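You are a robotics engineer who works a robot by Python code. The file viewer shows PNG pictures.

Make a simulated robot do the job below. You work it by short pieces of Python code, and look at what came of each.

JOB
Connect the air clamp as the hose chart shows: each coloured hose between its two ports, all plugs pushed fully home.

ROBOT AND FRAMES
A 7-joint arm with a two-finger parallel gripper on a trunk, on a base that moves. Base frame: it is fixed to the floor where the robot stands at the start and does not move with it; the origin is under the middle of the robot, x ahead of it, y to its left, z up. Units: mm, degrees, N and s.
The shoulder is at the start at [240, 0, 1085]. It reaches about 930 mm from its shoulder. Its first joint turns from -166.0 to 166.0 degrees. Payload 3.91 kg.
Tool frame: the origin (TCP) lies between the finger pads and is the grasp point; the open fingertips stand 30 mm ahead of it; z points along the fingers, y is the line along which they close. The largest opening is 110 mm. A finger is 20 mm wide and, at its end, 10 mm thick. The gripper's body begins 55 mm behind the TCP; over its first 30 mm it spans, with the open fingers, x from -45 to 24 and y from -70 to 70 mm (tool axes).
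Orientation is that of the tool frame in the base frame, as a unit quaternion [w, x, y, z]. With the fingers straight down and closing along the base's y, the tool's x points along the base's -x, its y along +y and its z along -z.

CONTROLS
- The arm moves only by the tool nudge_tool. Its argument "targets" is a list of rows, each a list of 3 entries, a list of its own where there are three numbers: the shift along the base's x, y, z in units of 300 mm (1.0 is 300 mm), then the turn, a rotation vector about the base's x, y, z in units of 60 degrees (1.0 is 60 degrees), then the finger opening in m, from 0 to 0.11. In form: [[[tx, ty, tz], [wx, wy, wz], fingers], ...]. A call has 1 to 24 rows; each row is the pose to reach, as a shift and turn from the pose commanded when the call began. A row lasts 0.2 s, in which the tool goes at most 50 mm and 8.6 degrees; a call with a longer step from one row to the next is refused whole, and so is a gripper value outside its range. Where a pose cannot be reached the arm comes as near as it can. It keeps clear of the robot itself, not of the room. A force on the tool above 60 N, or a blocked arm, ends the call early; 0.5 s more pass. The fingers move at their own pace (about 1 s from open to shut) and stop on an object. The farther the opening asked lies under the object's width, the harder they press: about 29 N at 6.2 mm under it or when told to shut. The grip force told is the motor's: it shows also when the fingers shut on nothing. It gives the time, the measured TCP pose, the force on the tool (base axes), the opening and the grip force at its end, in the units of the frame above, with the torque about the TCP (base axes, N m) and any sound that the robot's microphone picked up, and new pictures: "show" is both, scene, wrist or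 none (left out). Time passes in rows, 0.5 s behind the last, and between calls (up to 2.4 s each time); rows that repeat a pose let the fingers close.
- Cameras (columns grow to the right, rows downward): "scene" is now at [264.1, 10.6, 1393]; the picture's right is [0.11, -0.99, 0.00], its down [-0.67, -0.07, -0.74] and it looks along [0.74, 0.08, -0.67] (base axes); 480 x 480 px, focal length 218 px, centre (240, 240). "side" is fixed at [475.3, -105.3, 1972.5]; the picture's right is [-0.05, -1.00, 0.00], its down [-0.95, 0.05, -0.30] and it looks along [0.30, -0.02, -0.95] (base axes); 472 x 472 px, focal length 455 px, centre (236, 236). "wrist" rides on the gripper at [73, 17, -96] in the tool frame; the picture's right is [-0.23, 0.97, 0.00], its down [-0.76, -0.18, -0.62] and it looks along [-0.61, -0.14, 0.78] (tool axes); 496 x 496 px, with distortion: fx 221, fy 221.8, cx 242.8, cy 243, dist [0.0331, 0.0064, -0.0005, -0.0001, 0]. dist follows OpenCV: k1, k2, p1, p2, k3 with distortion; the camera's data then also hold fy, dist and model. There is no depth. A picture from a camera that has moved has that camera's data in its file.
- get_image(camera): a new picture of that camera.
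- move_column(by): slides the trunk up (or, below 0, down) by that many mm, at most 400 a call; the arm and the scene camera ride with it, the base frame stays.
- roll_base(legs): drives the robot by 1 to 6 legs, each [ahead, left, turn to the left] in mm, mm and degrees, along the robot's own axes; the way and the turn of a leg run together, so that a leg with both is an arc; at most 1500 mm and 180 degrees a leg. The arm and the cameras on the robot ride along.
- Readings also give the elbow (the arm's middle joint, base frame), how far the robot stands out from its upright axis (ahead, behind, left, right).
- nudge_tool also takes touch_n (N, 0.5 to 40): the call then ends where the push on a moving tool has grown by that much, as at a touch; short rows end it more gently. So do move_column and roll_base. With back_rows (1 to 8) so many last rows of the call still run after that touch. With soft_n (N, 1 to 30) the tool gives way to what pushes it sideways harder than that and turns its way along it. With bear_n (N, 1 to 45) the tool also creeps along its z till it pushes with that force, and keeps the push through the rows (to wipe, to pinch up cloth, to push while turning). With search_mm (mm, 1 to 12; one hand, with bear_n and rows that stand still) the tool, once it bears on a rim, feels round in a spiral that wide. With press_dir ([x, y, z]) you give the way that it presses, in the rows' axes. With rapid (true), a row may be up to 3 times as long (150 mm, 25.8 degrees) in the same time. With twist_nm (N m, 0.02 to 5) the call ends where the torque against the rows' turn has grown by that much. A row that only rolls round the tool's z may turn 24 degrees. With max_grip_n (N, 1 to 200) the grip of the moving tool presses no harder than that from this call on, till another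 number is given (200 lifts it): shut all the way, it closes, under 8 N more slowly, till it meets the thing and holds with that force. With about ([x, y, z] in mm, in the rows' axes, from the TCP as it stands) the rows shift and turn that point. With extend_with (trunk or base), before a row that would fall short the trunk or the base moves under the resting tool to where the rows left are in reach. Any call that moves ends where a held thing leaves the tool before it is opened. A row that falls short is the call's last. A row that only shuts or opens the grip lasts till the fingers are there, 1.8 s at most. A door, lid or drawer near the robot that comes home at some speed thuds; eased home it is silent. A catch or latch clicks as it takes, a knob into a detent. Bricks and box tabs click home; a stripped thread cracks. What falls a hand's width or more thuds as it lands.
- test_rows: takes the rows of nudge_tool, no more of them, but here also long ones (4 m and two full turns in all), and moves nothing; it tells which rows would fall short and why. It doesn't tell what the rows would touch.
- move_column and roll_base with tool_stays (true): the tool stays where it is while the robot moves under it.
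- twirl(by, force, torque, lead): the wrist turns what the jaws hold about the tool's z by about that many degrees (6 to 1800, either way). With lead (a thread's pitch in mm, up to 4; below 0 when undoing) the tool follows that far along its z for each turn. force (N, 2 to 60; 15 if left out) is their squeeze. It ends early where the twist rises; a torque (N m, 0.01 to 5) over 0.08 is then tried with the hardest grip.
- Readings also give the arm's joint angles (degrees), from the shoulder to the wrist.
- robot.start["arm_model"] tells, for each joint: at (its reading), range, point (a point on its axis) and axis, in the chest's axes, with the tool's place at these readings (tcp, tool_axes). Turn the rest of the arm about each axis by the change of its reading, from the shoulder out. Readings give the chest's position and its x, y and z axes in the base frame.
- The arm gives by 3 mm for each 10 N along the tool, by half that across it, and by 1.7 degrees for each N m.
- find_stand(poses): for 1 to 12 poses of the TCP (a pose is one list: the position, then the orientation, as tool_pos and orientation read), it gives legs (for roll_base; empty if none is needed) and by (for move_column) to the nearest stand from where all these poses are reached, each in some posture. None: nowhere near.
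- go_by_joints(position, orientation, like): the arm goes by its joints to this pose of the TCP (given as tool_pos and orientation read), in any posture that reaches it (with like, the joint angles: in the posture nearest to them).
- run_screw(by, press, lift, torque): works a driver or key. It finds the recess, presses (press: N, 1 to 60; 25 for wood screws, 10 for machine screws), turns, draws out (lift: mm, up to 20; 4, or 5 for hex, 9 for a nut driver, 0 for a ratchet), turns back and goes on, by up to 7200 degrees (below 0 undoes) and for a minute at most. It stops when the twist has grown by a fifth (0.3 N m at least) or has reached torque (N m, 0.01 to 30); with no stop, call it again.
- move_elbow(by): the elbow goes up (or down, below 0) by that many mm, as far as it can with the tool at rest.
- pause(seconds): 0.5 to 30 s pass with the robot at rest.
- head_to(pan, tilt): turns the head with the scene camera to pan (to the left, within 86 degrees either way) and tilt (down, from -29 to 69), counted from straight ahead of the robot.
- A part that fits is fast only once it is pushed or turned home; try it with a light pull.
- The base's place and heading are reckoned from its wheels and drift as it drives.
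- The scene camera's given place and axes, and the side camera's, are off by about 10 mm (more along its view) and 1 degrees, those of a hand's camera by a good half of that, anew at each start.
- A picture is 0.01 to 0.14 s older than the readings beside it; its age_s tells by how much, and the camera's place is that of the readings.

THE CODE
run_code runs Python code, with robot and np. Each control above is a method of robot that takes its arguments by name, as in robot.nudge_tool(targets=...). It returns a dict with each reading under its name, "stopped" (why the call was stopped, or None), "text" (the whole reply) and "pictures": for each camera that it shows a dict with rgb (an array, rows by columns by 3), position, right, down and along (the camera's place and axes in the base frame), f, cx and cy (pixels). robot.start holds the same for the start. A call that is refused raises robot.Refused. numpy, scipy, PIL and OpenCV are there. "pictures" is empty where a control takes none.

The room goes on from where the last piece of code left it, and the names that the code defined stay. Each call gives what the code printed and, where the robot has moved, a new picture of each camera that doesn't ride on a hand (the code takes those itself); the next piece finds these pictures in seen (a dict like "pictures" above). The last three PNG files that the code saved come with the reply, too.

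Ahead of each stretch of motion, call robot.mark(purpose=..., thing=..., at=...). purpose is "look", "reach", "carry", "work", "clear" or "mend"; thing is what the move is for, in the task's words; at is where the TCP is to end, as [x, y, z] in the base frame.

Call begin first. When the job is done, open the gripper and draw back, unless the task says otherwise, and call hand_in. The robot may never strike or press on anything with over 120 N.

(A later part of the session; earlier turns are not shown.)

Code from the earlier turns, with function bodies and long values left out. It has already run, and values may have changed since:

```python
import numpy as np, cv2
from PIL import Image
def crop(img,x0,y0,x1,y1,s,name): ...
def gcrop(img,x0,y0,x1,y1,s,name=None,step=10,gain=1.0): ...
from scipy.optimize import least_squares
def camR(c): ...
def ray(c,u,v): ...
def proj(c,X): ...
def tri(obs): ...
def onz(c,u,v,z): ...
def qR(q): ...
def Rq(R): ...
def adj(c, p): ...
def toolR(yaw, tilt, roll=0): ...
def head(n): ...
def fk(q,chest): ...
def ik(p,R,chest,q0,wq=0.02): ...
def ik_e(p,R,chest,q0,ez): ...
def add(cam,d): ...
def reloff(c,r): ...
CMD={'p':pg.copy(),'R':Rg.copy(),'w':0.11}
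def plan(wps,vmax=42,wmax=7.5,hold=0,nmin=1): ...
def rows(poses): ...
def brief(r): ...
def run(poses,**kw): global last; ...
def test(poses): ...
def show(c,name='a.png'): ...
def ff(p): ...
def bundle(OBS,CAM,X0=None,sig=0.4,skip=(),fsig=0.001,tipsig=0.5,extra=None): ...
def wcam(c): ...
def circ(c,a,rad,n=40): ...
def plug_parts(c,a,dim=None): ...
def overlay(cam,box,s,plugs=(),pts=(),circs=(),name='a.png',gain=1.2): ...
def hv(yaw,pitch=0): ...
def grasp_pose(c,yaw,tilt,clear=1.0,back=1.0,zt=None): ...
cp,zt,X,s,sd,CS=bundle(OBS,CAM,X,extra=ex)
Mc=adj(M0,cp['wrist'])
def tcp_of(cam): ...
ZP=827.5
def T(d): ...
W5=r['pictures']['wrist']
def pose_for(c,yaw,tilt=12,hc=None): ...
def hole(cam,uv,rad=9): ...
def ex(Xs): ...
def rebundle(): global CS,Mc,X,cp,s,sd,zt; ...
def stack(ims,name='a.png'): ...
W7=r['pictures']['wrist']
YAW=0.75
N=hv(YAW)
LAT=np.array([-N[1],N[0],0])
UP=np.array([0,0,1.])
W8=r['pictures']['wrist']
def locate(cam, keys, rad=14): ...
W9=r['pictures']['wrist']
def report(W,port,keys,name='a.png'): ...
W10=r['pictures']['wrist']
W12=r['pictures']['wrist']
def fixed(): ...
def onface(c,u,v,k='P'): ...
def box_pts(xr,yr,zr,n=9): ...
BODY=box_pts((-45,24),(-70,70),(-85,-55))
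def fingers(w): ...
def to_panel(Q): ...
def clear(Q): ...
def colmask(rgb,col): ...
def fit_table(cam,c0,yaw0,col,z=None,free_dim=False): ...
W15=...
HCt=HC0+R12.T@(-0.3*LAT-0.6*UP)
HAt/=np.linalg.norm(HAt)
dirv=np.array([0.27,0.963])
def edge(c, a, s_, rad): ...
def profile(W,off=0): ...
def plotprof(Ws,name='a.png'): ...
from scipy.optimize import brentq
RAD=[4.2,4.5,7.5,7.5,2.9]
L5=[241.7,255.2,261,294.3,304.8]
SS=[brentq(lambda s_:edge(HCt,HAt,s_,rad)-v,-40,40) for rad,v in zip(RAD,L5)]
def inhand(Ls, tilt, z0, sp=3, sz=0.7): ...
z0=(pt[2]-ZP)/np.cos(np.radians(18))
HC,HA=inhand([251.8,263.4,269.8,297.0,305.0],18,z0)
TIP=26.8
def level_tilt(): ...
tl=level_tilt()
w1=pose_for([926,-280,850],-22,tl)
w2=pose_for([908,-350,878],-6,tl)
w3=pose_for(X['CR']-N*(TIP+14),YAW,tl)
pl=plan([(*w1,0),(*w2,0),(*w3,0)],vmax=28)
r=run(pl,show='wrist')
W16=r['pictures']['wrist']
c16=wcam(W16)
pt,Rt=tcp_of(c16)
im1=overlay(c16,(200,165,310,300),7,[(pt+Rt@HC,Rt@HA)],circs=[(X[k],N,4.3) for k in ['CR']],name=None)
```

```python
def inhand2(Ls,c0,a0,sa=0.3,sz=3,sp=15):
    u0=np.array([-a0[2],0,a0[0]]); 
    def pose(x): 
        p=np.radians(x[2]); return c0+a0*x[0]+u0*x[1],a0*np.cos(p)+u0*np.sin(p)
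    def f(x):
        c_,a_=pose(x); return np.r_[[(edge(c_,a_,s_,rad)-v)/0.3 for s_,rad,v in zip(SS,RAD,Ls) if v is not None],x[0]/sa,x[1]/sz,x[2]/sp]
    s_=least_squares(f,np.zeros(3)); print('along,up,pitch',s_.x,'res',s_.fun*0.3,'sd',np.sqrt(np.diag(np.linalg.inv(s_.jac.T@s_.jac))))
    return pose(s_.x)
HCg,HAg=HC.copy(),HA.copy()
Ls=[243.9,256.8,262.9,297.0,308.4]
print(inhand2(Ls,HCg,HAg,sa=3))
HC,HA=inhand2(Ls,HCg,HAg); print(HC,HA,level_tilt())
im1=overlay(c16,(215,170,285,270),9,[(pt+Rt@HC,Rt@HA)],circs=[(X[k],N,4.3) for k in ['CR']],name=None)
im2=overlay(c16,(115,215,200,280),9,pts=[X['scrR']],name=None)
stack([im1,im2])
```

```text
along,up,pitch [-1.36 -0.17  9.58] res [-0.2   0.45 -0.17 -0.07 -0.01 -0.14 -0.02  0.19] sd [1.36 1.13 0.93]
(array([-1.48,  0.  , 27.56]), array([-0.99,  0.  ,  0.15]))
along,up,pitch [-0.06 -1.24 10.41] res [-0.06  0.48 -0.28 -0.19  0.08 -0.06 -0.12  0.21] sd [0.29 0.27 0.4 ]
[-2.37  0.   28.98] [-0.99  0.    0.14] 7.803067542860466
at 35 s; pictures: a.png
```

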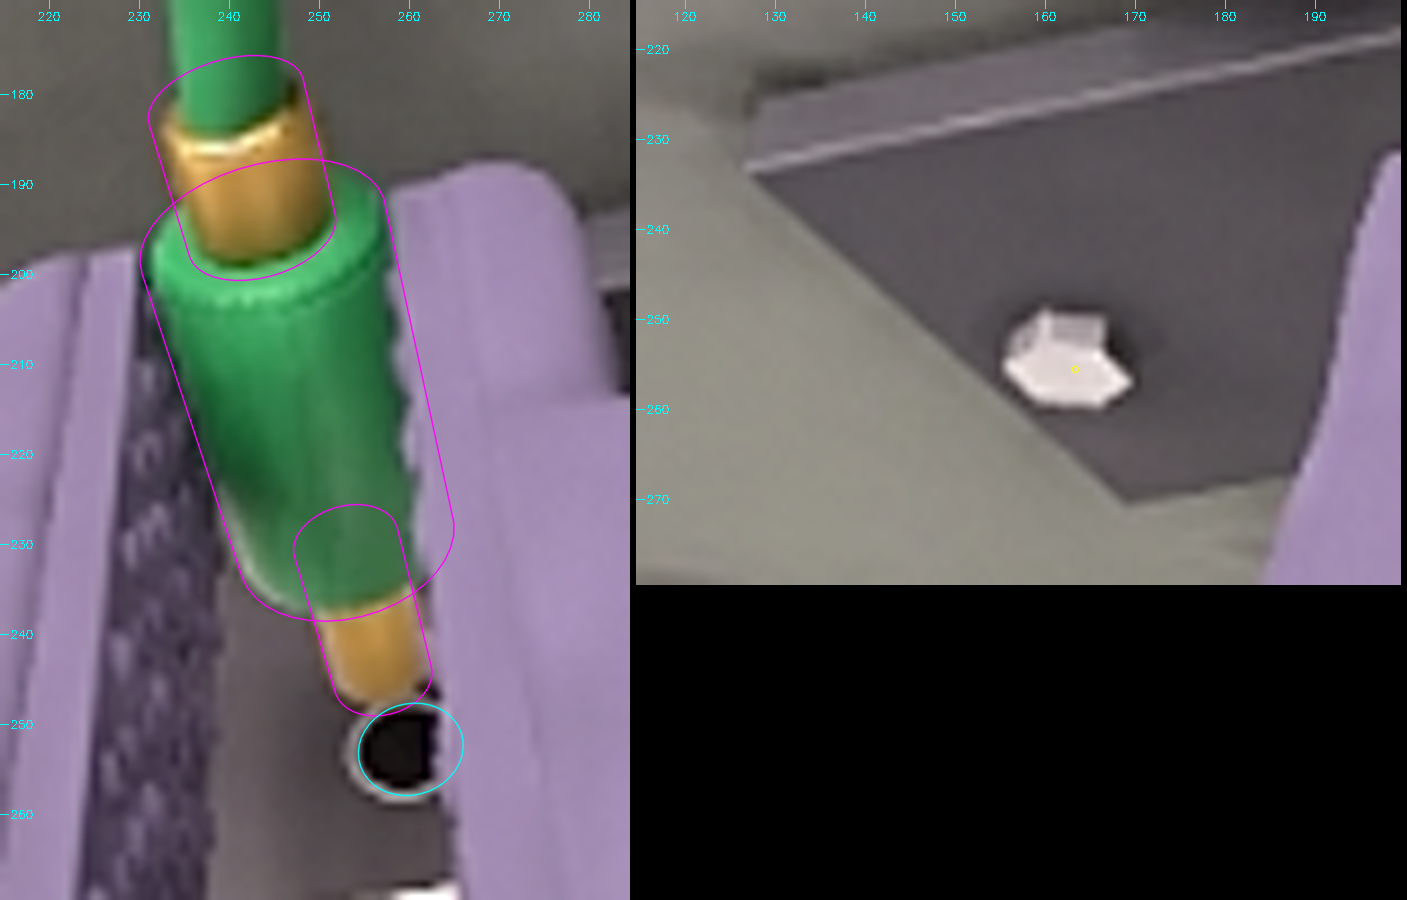

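```python
port=onface(c16,259.0,253.0,'CR'); print(port,X['CR'])
tr=pt-CMD['p']; tl=level_tilt()
pT,RT=pose_for(port-N*(TIP+4.5),YAW,tl); pT=pT-np.array([tr[0]*0.5,tr[1],tr[2]])
pl=plan([(pT,RT,0)],nmin=3,wmax=5); print(len(pl))
r=run(pl,show='wrist'); W17=r['pictures']['wrist']
c17=wcam(W17); pt,Rt=tcp_of(c17); print(pt-CMD['p'])
im1=overlay(c17,(215,170,285,275),9,[(pt+Rt@HC,Rt@HA)],circs=[(port,N,4.3)],name=None)
stack([im1,overlay(c17,(0,0,496,496),2,pts=[X['scrR']],name=None)])
plotprof([W16,W17],'b.png')
```

```text
[ 970.99 -393.76  874.7 ] [ 970.98 -392.95  874.56]
4
{'t': 36.3, 'stopped': None, 'tool_pos': [934.5, -395.0, 902.9], 'orientation': [0.068, -0.004, 0.998, -0.001], 'force': [0.0, -0.4, -0.5], 'torque': [-0.01, 0.02, 0.01], 'width': 13.6, 'gripper_force': 28.8, 'joint angles': [-6.0, 90.1, 87.0, 75.2, -82.0, -90.2, -69.6]}
  > joints allow a turn about the tool's z of: [240.0, -100.0]
  err [ 0.2  -0.7  -0.28] [-0.15  0.01 -0.3 ]
[-0.74 -1.35 -0.11]
at 36 s; pictures: scene, side, a.png, b.png
```

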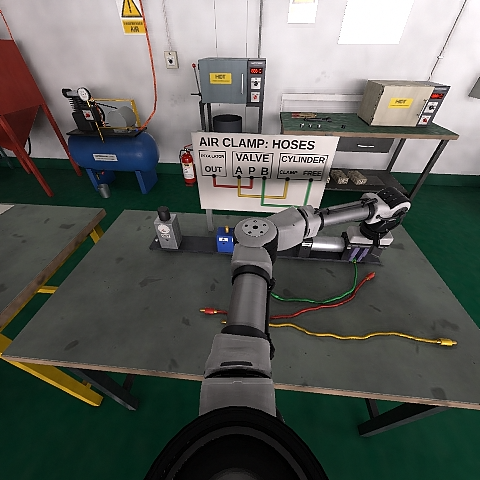

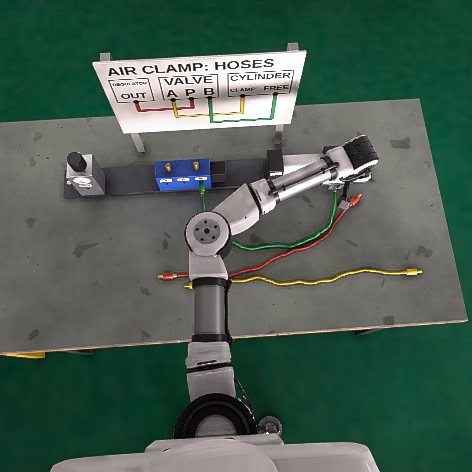

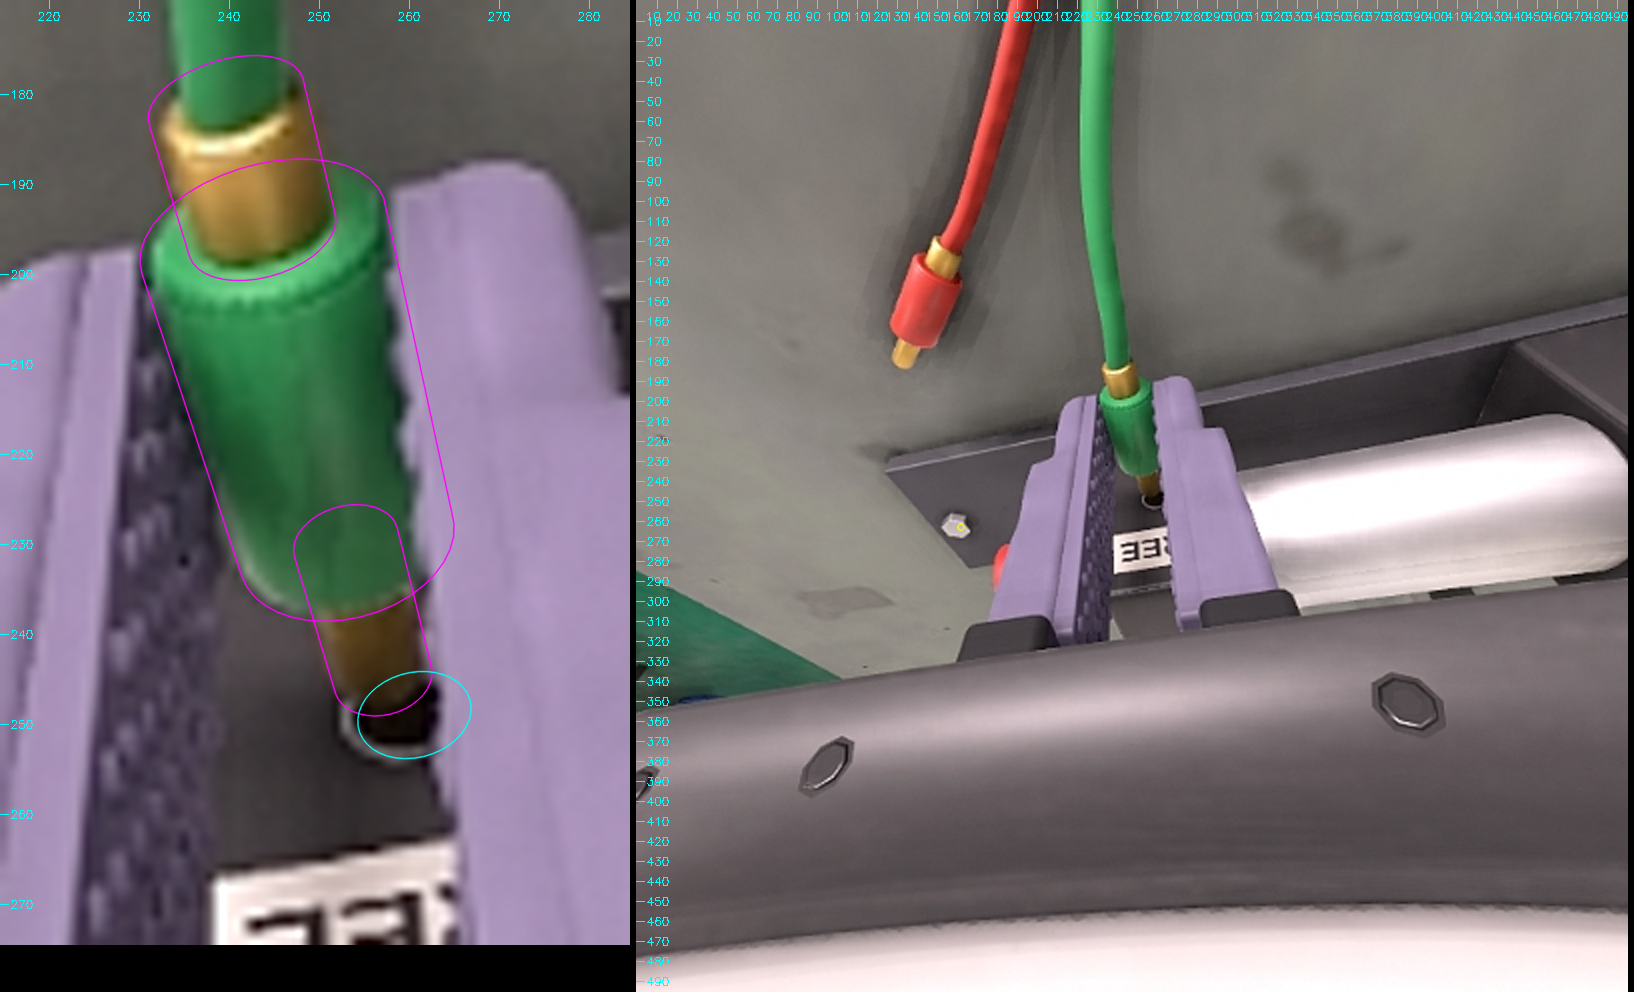

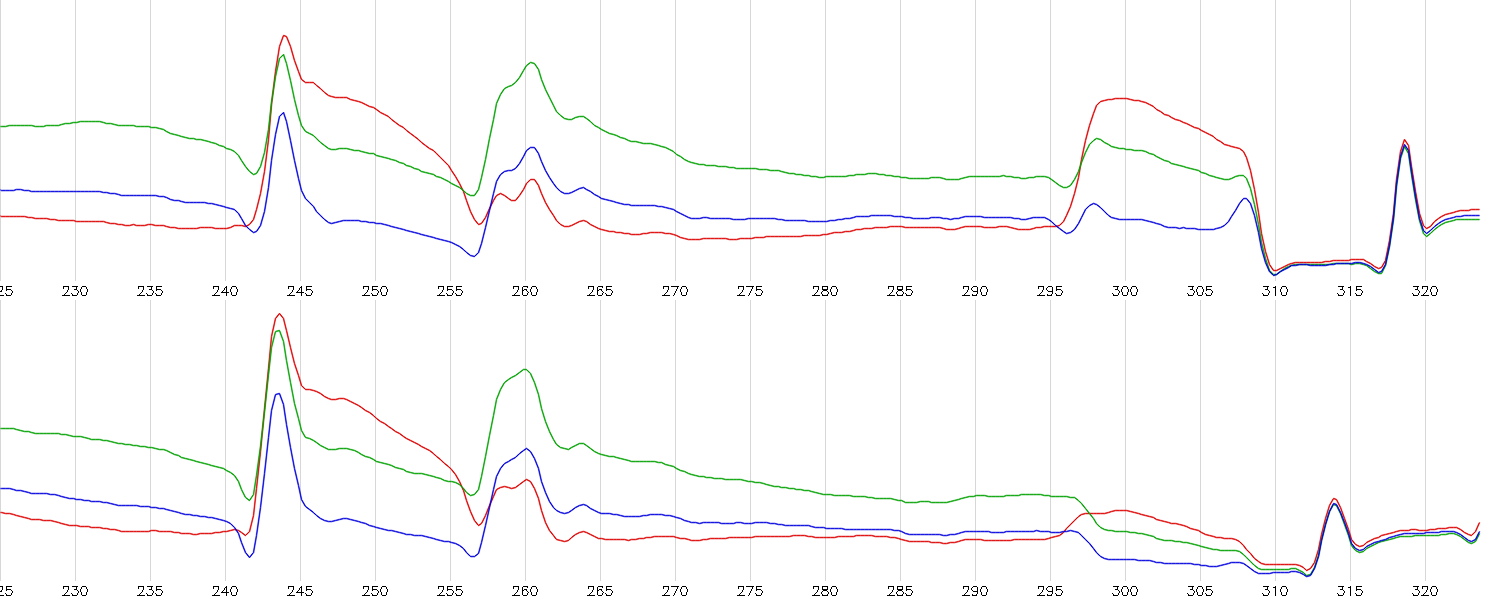

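```python
def offset(c,uv,key):
    pt,Rt=tcp_of(c); port=onface(c,*uv,key); d=port-(pt+Rt@(HC+HA*TIP)); a=Rt@HA
    o=np.array([d@N,d@LAT,d@UP]); print('port',port,'port - tip (along,lat,up)',o,'axis yaw,pitch',np.degrees([np.arctan2(a[1],a[0]),np.arcsin(a[2])]).round(2)); return o
o=offset(c17,(258.9,248.9),'CR')
Rk=CMD['R'].copy(); p0=CMD['p']+LAT*o[1]+UP*o[2]
ds=list(np.arange(1.5,o[0]+6.1,1.5))
robot.mark(purpose='work',thing='green hose plug into cylinder port FREE',at=(p0+N*(o[0]+14)).tolist())
r=run([(p0+N*d,Rk,0) for d in ds],touch_n=7,show='wrist'); W18=r['pictures']['wrist']
c18=wcam(W18); pt,Rt=tcp_of(c18); print('advance',(pt-tcp_of(c17)[0])@N, ds[-1])
im1=overlay(c18,(215,170,285,275),9,[(pt+Rt@HC,Rt@HA)],circs=[(port,N,4.3)],name=None)
stack([im1,overlay(c18,(0,0,496,496),2,pts=[X['scrR']],name=None)])
```

```text
port [ 971.   -394.82  874.52] port - tip (along,lat,up) [ 4.38  0.48 -0.16] axis yaw,pitch [ 0.53 -0.01]
{'t': 37.8, 'stopped': None, 'tool_pos': [941.4, -393.1, 904.0], 'orientation': [0.067, -0.003, 0.998, -0.001], 'force': [-4.0, 0.8, 1.8], 'torque': [-0.03, 0.01, 0.0], 'width': 13.6, 'gripper_force': 29.0, 'joint angles': [-5.6, 90.1, 86.8, 73.3, -82.0, -90.2, -68.1]}
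  > joints allow a turn about the tool's z of: [240.0, -100.0]
  err [-1.89  0.6   0.97] [-0.14  0.12 -0.41]
advance 7.845204046627138 9.0
at 38 s; pictures: scene, side, a.png
```

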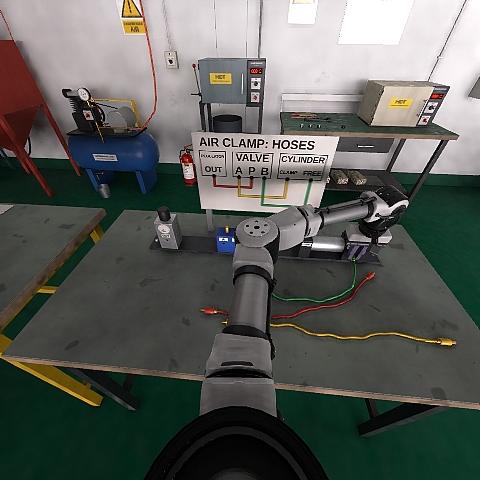

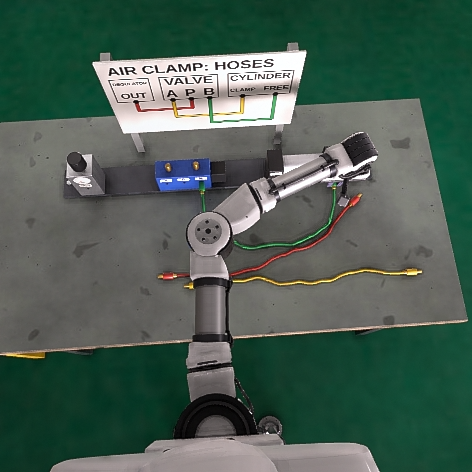

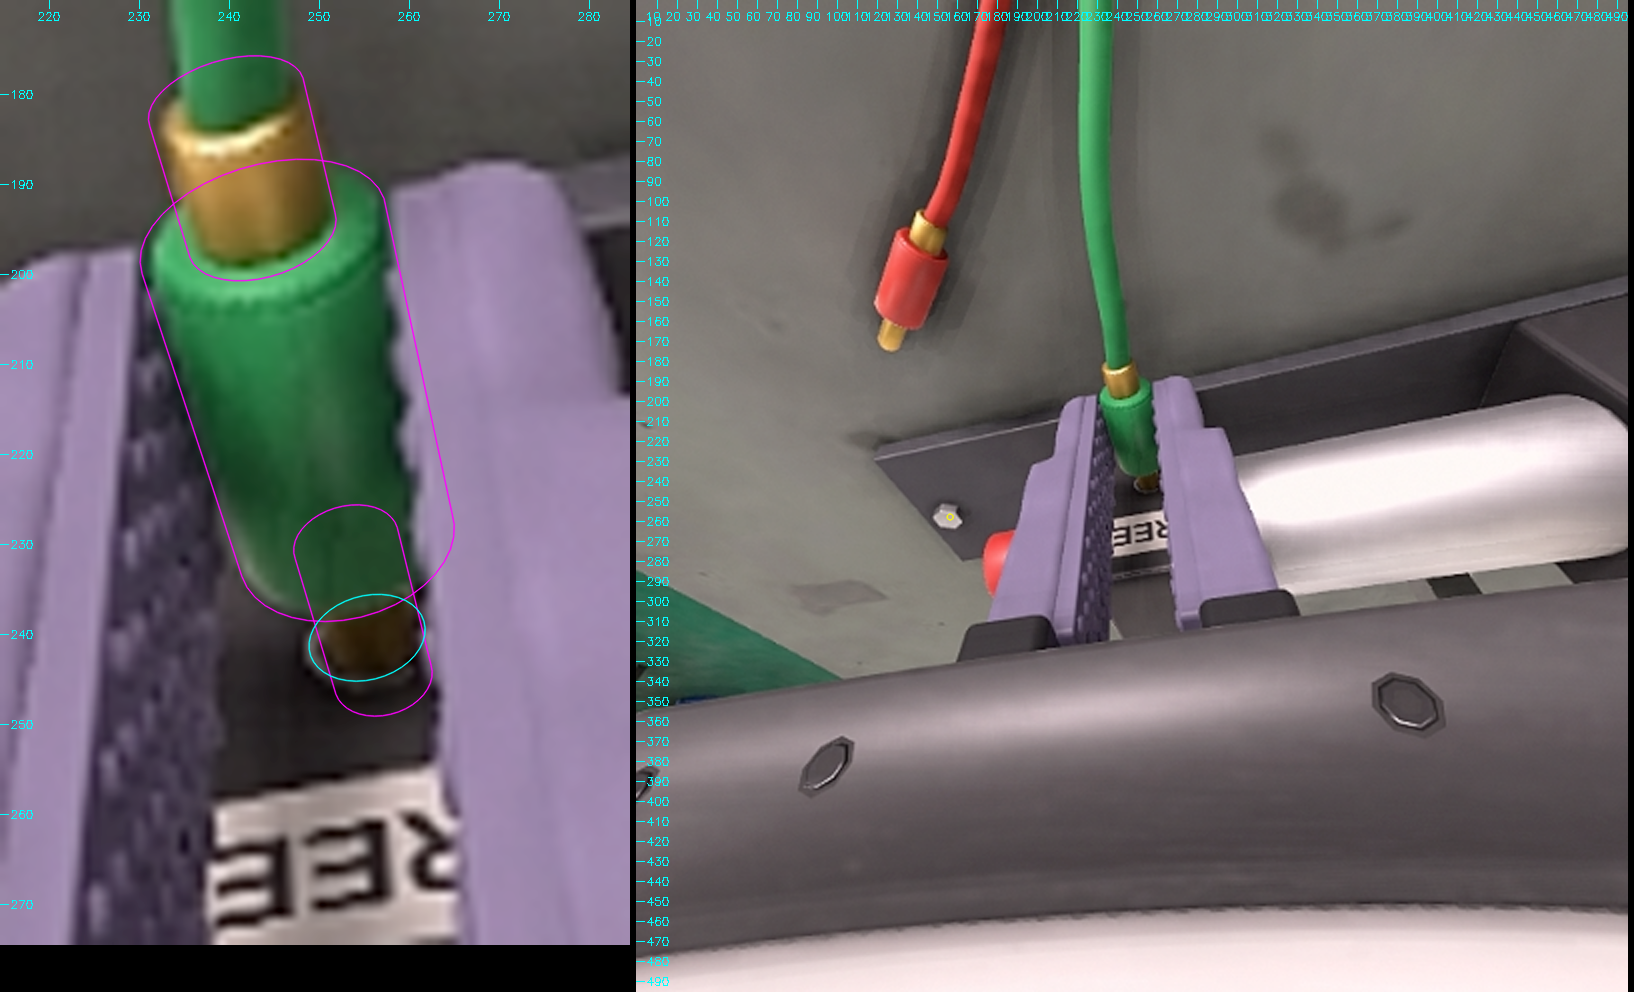

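```python
p1=CMD['p']+UP*0.3
ds=[2,4,6,8,10,12,14,15.5,17,17]
r=run([(p1+N*d,Rk,0) for d in ds],touch_n=28,show='wrist'); W19=r['pictures']['wrist']
c19=wcam(W19); pt,Rt=tcp_of(c19); print('depth',(pt+Rt@(HC+HA*TIP)-port)@N)
im1=overlay(c19,(215,170,285,275),9,[(pt+Rt@HC,Rt@HA)],circs=[(port,N,4.3)],name=None,gain=1.8)
stack([im1,overlay(c19,(0,0,496,496),2,pts=[X['scrR']],name=None)])
```

```text
{'t': 40.0, 'stopped': None, 'tool_pos': [952.0, -394.5, 904.4], 'orientation': [0.056, -0.003, 0.998, 0.003], 'force': [-23.9, 6.0, 4.5], 'torque': [0.18, 0.55, 0.1], 'width': 13.6, 'gripper_force': 28.8, 'joint angles': [-3.7, 89.9, 86.4, 68.5, -82.6, -90.9, -65.1]}
  > joints allow a turn about the tool's z of: [230.0, -110.0]
  > heard: snap
  err [-8.29 -1.02  1.07] [ 0.31  1.38 -0.38]
depth 13.613906580600492
at 40 s; pictures: scene, side, a.png
```

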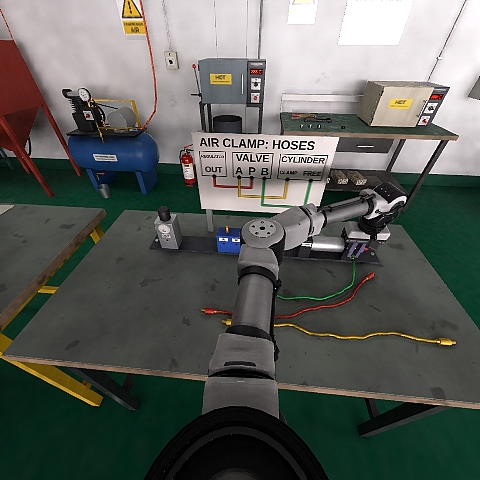

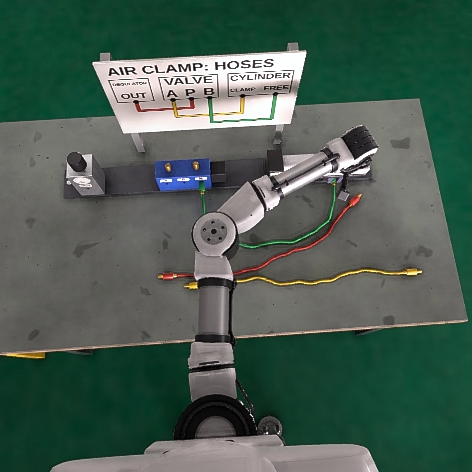

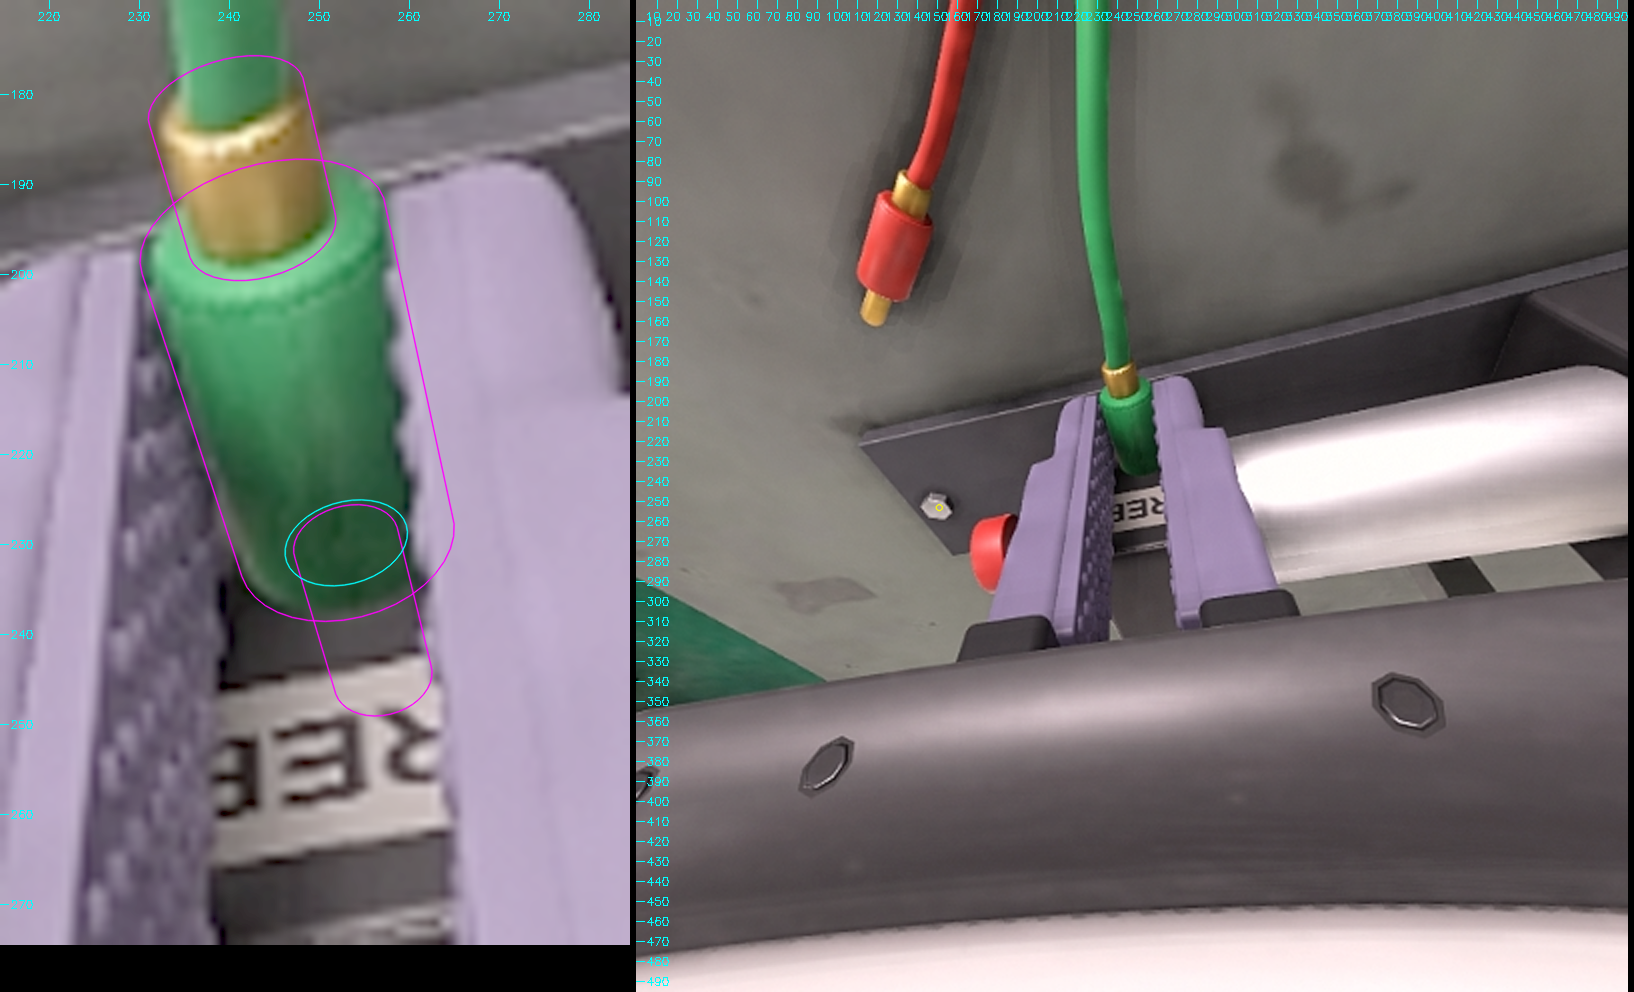

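```python
def label_edge(W,t0):
    t,v=profile(W); g=v.mean(1); m=(t>t0)
    t=t[m]; g=g[m]; hi=np.percentile(g,90); lo=np.percentile(g[:12],50)
    i=np.argmax(g>(lo+hi)/2); tt=t[i-1]+(t[i]-t[i-1])*((lo+hi)/2-g[i-1])/(g[i]-g[i-1])
    q=proj(Mc,np.array([HCt+HAt*s_ for s_ in(-20,25)])); d=(q[1]-q[0])/np.linalg.norm(q[1]-q[0])
    return q[0]+d*(tt-q[0]@dirv)/(d@dirv)
def profile(W,off=0):
    q=proj(Mc,np.array([HCt+HAt*s_ for s_ in(-20,25)])); d=(q[1]-q[0])/np.linalg.norm(q[1]-q[0])
    t=np.arange(-15,100,0.25); P_=q[0]+np.outer(t,d)+off*np.array([d[1],-d[0]])
    im=W['rgb'].astype(np.float32)
    v=np.mean([cv2.remap(im,(P_[:,0]+k*d[1]).astype(np.float32)[None],(P_[:,1]-k*d[0]).astype(np.float32)[None],cv2.INTER_CUBIC)[0] for k in(-1,0,1)],0)
    return P_@dirv,v
# label height over the port
print('valve P label',onface(CS['W7'],340,252.6)-X['P'], onface(CS['W7'],250,269.0)-onface(CS['W7'],260.6,251.6))
print('cyl label',onface(c16,250,270.1,'CR')-onface(c16,259,253,'CR'), onface(c17,250,265.2,'CR')-onface(c17,258.9,248.9,'CR'))
plotprof([W9,W10,W12,W19],'a.png')
stack([gcrop(W['rgb'],232,220,272,275,10,gain=1.8) for W in [W9,W10,W12,W19]],'b.png')
stack([gcrop(W['rgb'],232,235,272,295,10,gain=1.5) for W in [W7,W8,W16,W17]],'c.png')
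```

```text
valve P label [-0.05  3.95 11.44] [ 0.11 -8.39 12.71]
cyl label [ 0.1  -7.88 12.47] [ 0.09 -6.81 12.5 ]
at 40 s; pictures: a.png, b.png, c.png
```

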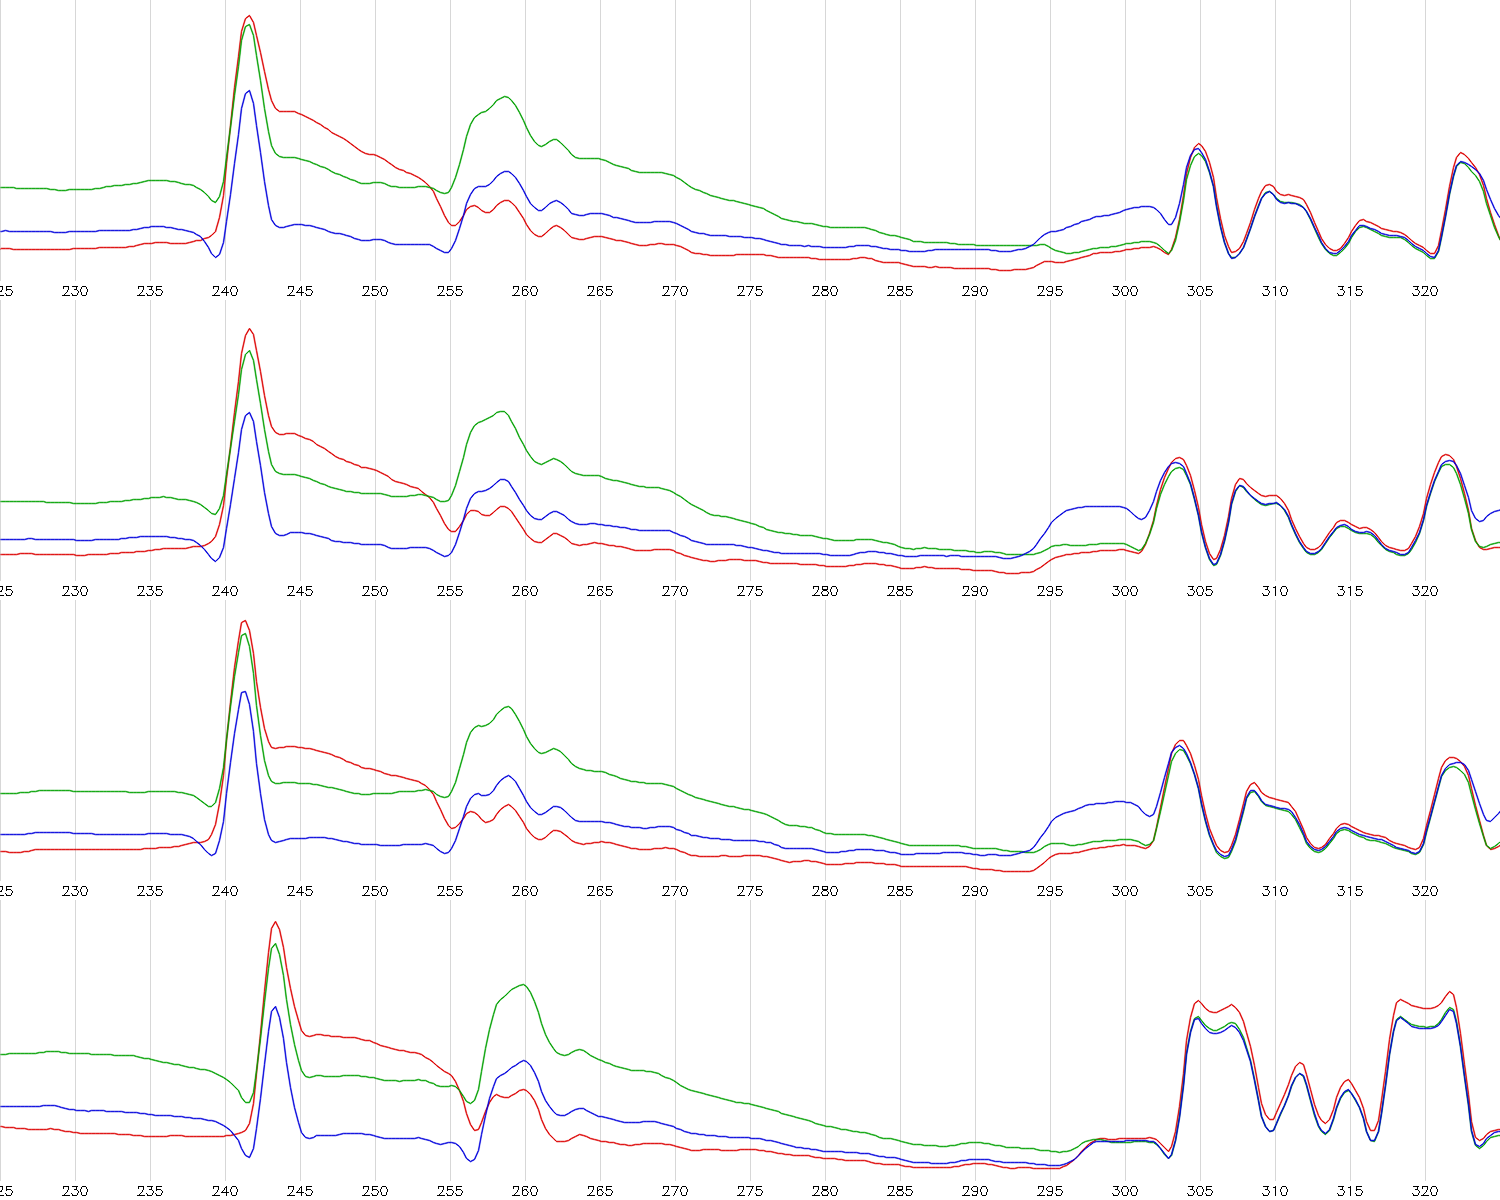

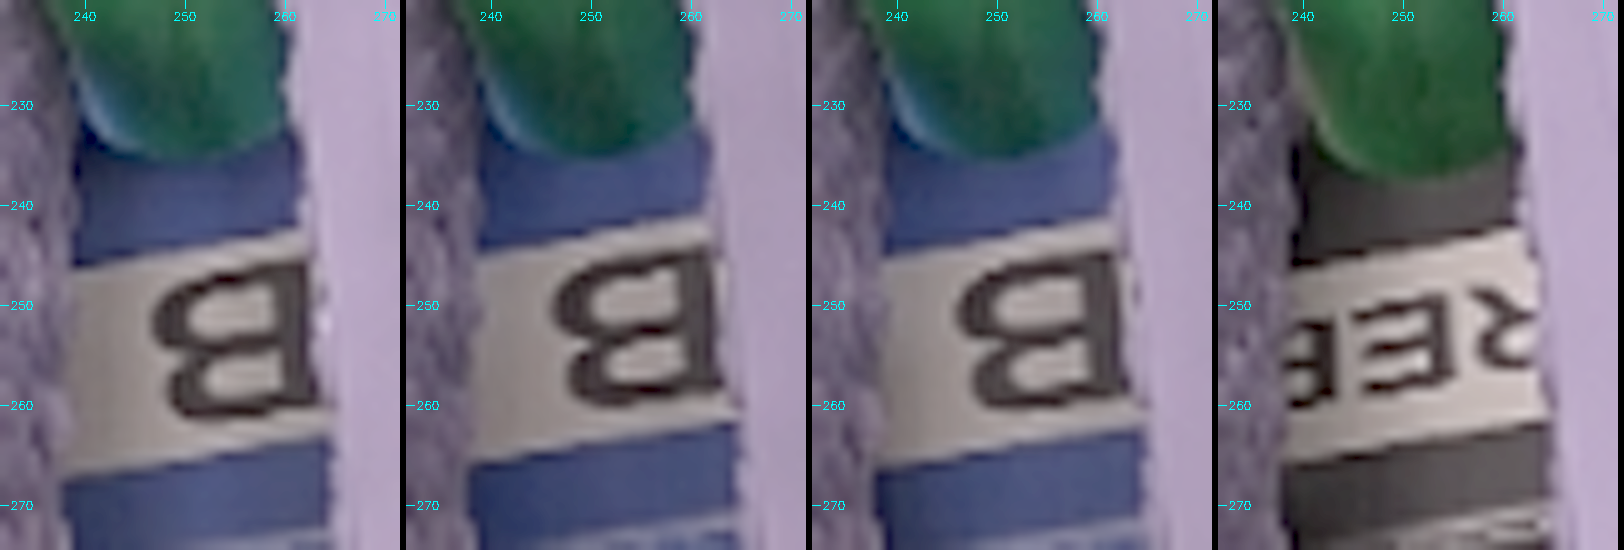

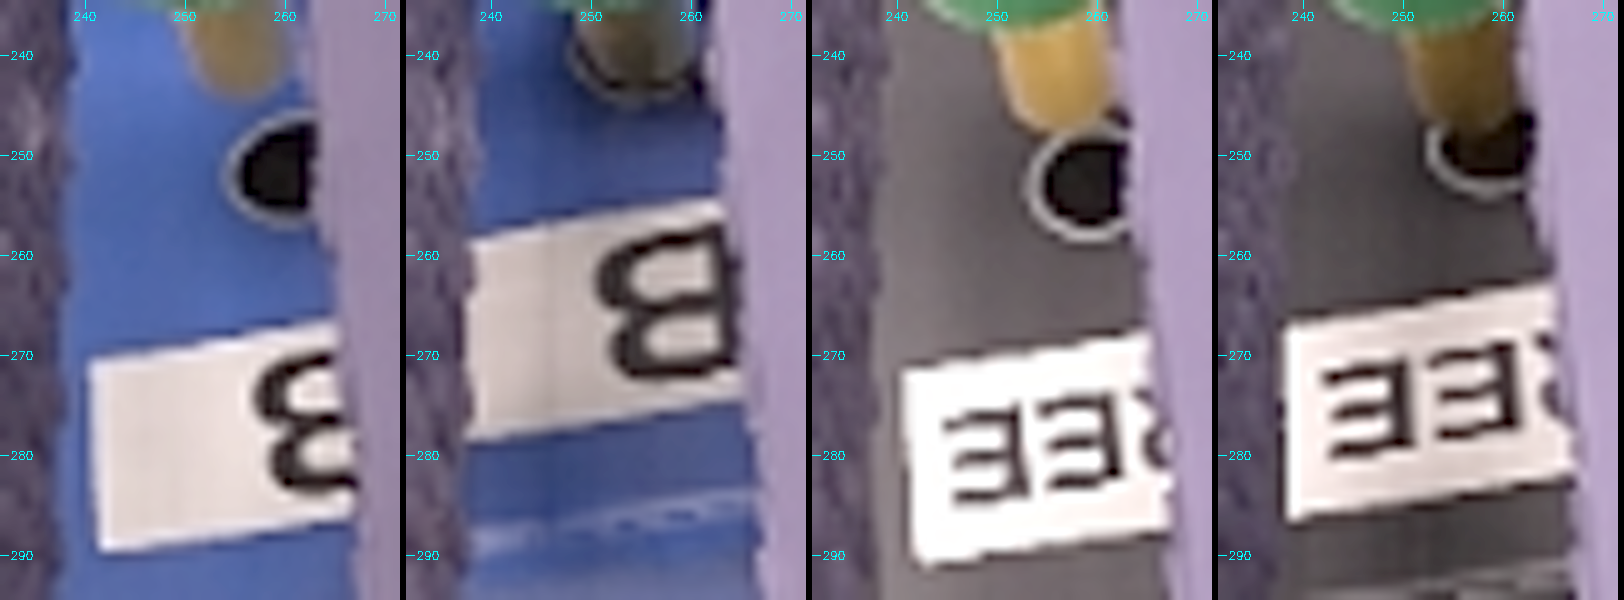

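```python
def face_s(v,c_,a_,h=12.5):
    u=np.array([-a_[2],0,a_[0]])
    return brentq(lambda s_:proj(Mc,c_+a_*s_+u*h)@dirv-v,0,40)
for nm,v in [('W9',303.9),('W10',302.2),('W12',302.5)]: print(nm,face_s(v,HCt,HAt))
c2,a2=inhand2([243.3,256.7,262.6,297.0,None],HC,HA,sa=0.2); print('W19',face_s(303.8,c2,a2))
p2=CMD['p'].copy()
r=run([(p2-N*d,Rk,0) for d in [4,7.5,9.3]],show='wrist'); W20=r['pictures']['wrist']
plotprof([W19,W20],'a.png')
```

```text
W9 14.539371702689307
W10 13.040898478960475
W12 13.303383042591433
along,up,pitch [-0.02  0.11  0.99] res [ 0.1   0.28 -0.34 -0.01 -0.04  0.01  0.02] sd [0.2  0.31 0.65]
W19 12.58369667090007
{'t': 40.9, 'stopped': None, 'tool_pos': [951.6, -393.4, 904.7], 'orientation': [0.069, -0.003, 0.998, -0.001], 'force': [0.8, -2.5, 2.8], 'torque': [-0.04, -0.09, -0.05], 'width': 13.6, 'gripper_force': 29.1, 'joint angles': [-4.9, 89.8, 86.3, 71.1, -81.4, -90.1, -66.5]}
  > joints allow a turn about the tool's z of: [230.0, -120.0]
  err [0.61 0.2  1.37] [-0.14 -0.11 -0.41]
at 41 s; pictures: scene, side, a.png
```

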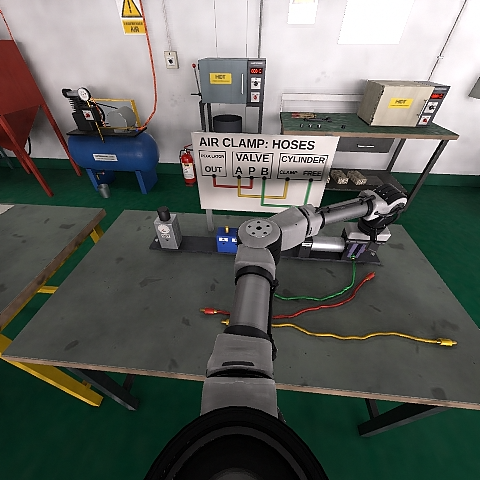

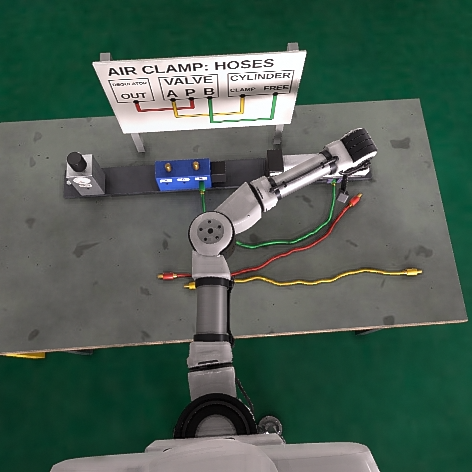

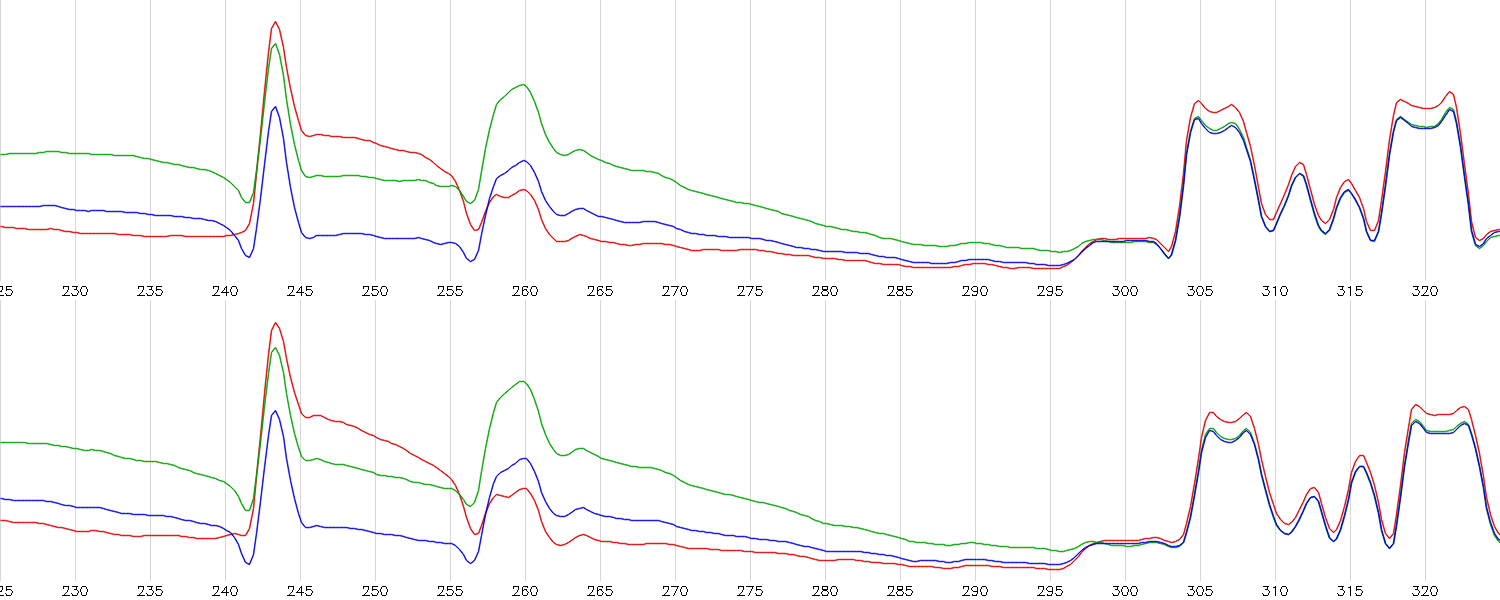

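```python
p3=CMD['p'].copy()
r=run([(p3-N*1.8,Rk,0)],show='wrist'); W21=r['pictures']['wrist']
plotprof([W19,W20,W21],'a.png')
```

```text
{'t': 41.5, 'stopped': None, 'tool_pos': [951.4, -393.3, 904.5], 'orientation': [0.073, -0.004, 0.997, -0.002], 'force': [3.6, -1.4, 2.3], 'torque': [-0.09, -0.15, -0.06], 'width': 13.6, 'gripper_force': 28.4, 'joint angles': [-5.0, 90.2, 86.9, 71.4, -81.7, -89.5, -66.8]}
  > joints allow a turn about the tool's z of: [240.0, -100.0]
  err [2.21 0.32 1.17] [-0.26 -0.57 -0.31]
at 41 s; pictures: scene, side, a.png
```

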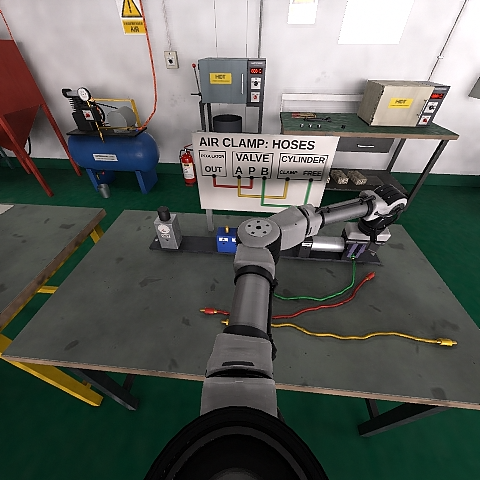

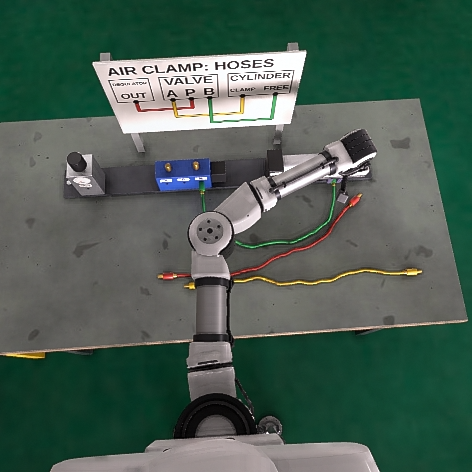

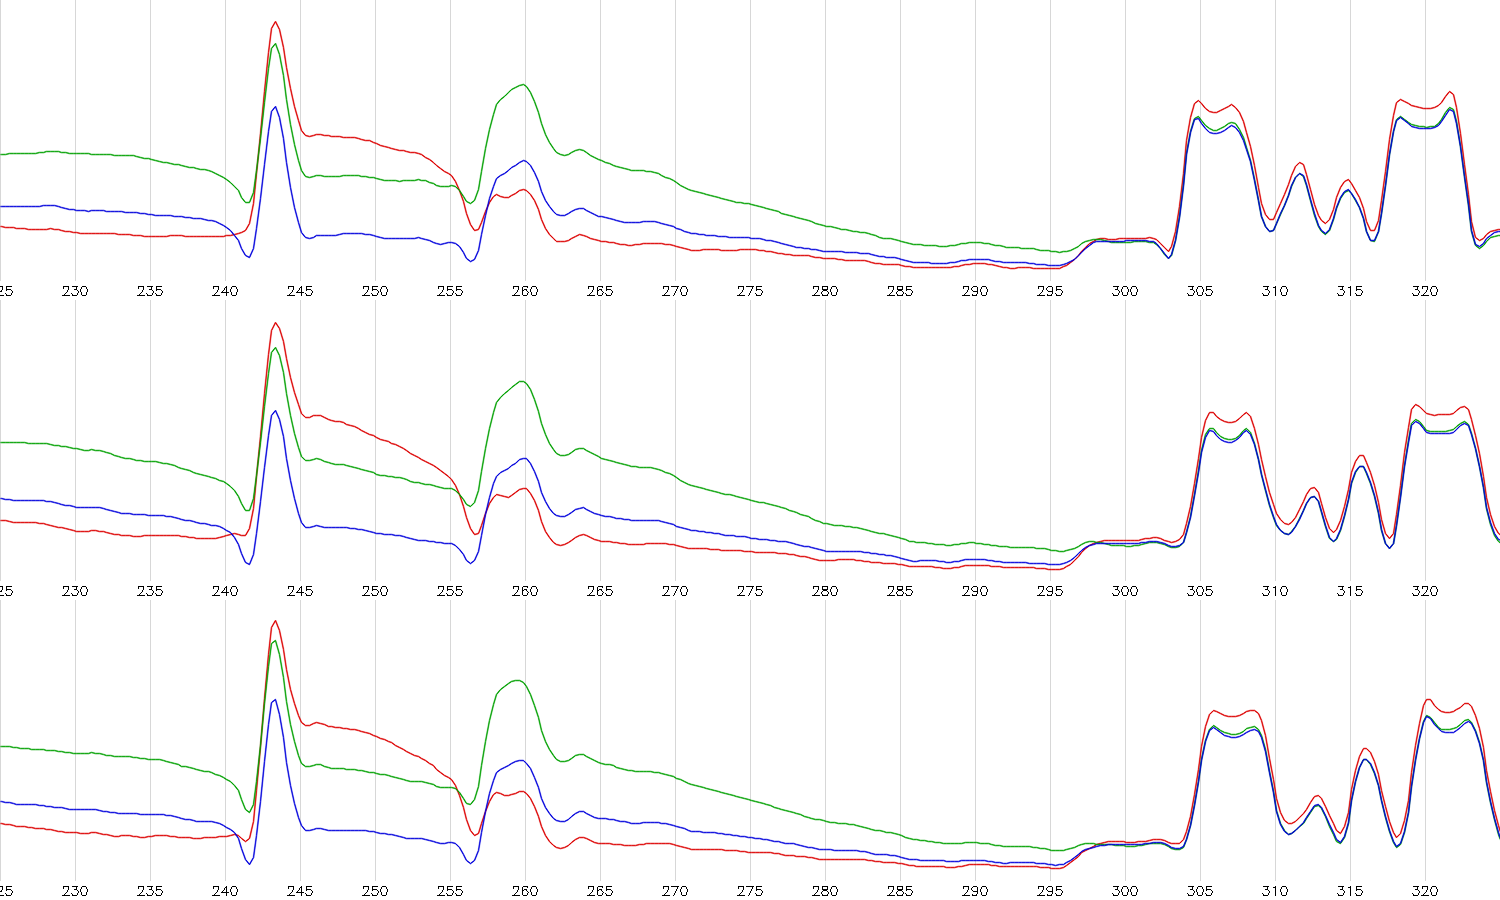

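```python
c21=wcam(W21)
rb=onz(c21,129.5,123,ZP); print(rb, onz(c21,119,158,ZP), onz(c21,138,92,ZP))
f1=fit_table(c21,rb,-48,'r'); f2=fit_table(c21,f1[0],f1[1],'r',free_dim=True); print(f1,f2)
for W in (W16,W17): print(fit_table(wcam(W),f1[0],f1[1],'r')[:2])
im=overlay(c21,(95,70,175,180),8,[(f1[0],hv(f1[1]))],name=None)
stack([im,gcrop(seen['side']['rgb'],135,140,435,305,3.5 if 0 else 3)])
```

```text
[ 910.13 -454.44  827.5 ] [ 927.73 -473.81  827.5 ] [ 897.38 -440.76  827.5 ]
(array([ 910.11, -455.82,  827.5 ]), np.float64(-49.46358428974594), {'L': 25.5, 'D': 15, 'l': 14, 'd': 7.3, 'ln': 9, 'dn': 9}, np.float64(52.058483414626664)) (array([ 909.71, -455.23,  828.12]), np.float64(-49.422689246778475), {'L': np.float64(25.21500836435189), 'D': np.float64(16.232439557244405), 'l': np.float64(14.418649160818177), 'd': np.float64(8.20584197682334), 'ln': 9, 'dn': 9}, np.float64(23.11675021609239))
(array([ 910.26, -456.1 ,  827.5 ]), np.float64(-49.869135431126125))
(array([ 910.11, -457.56,  827.5 ]), np.float64(-49.40822280475015))
at 41 s; pictures: a.png
```

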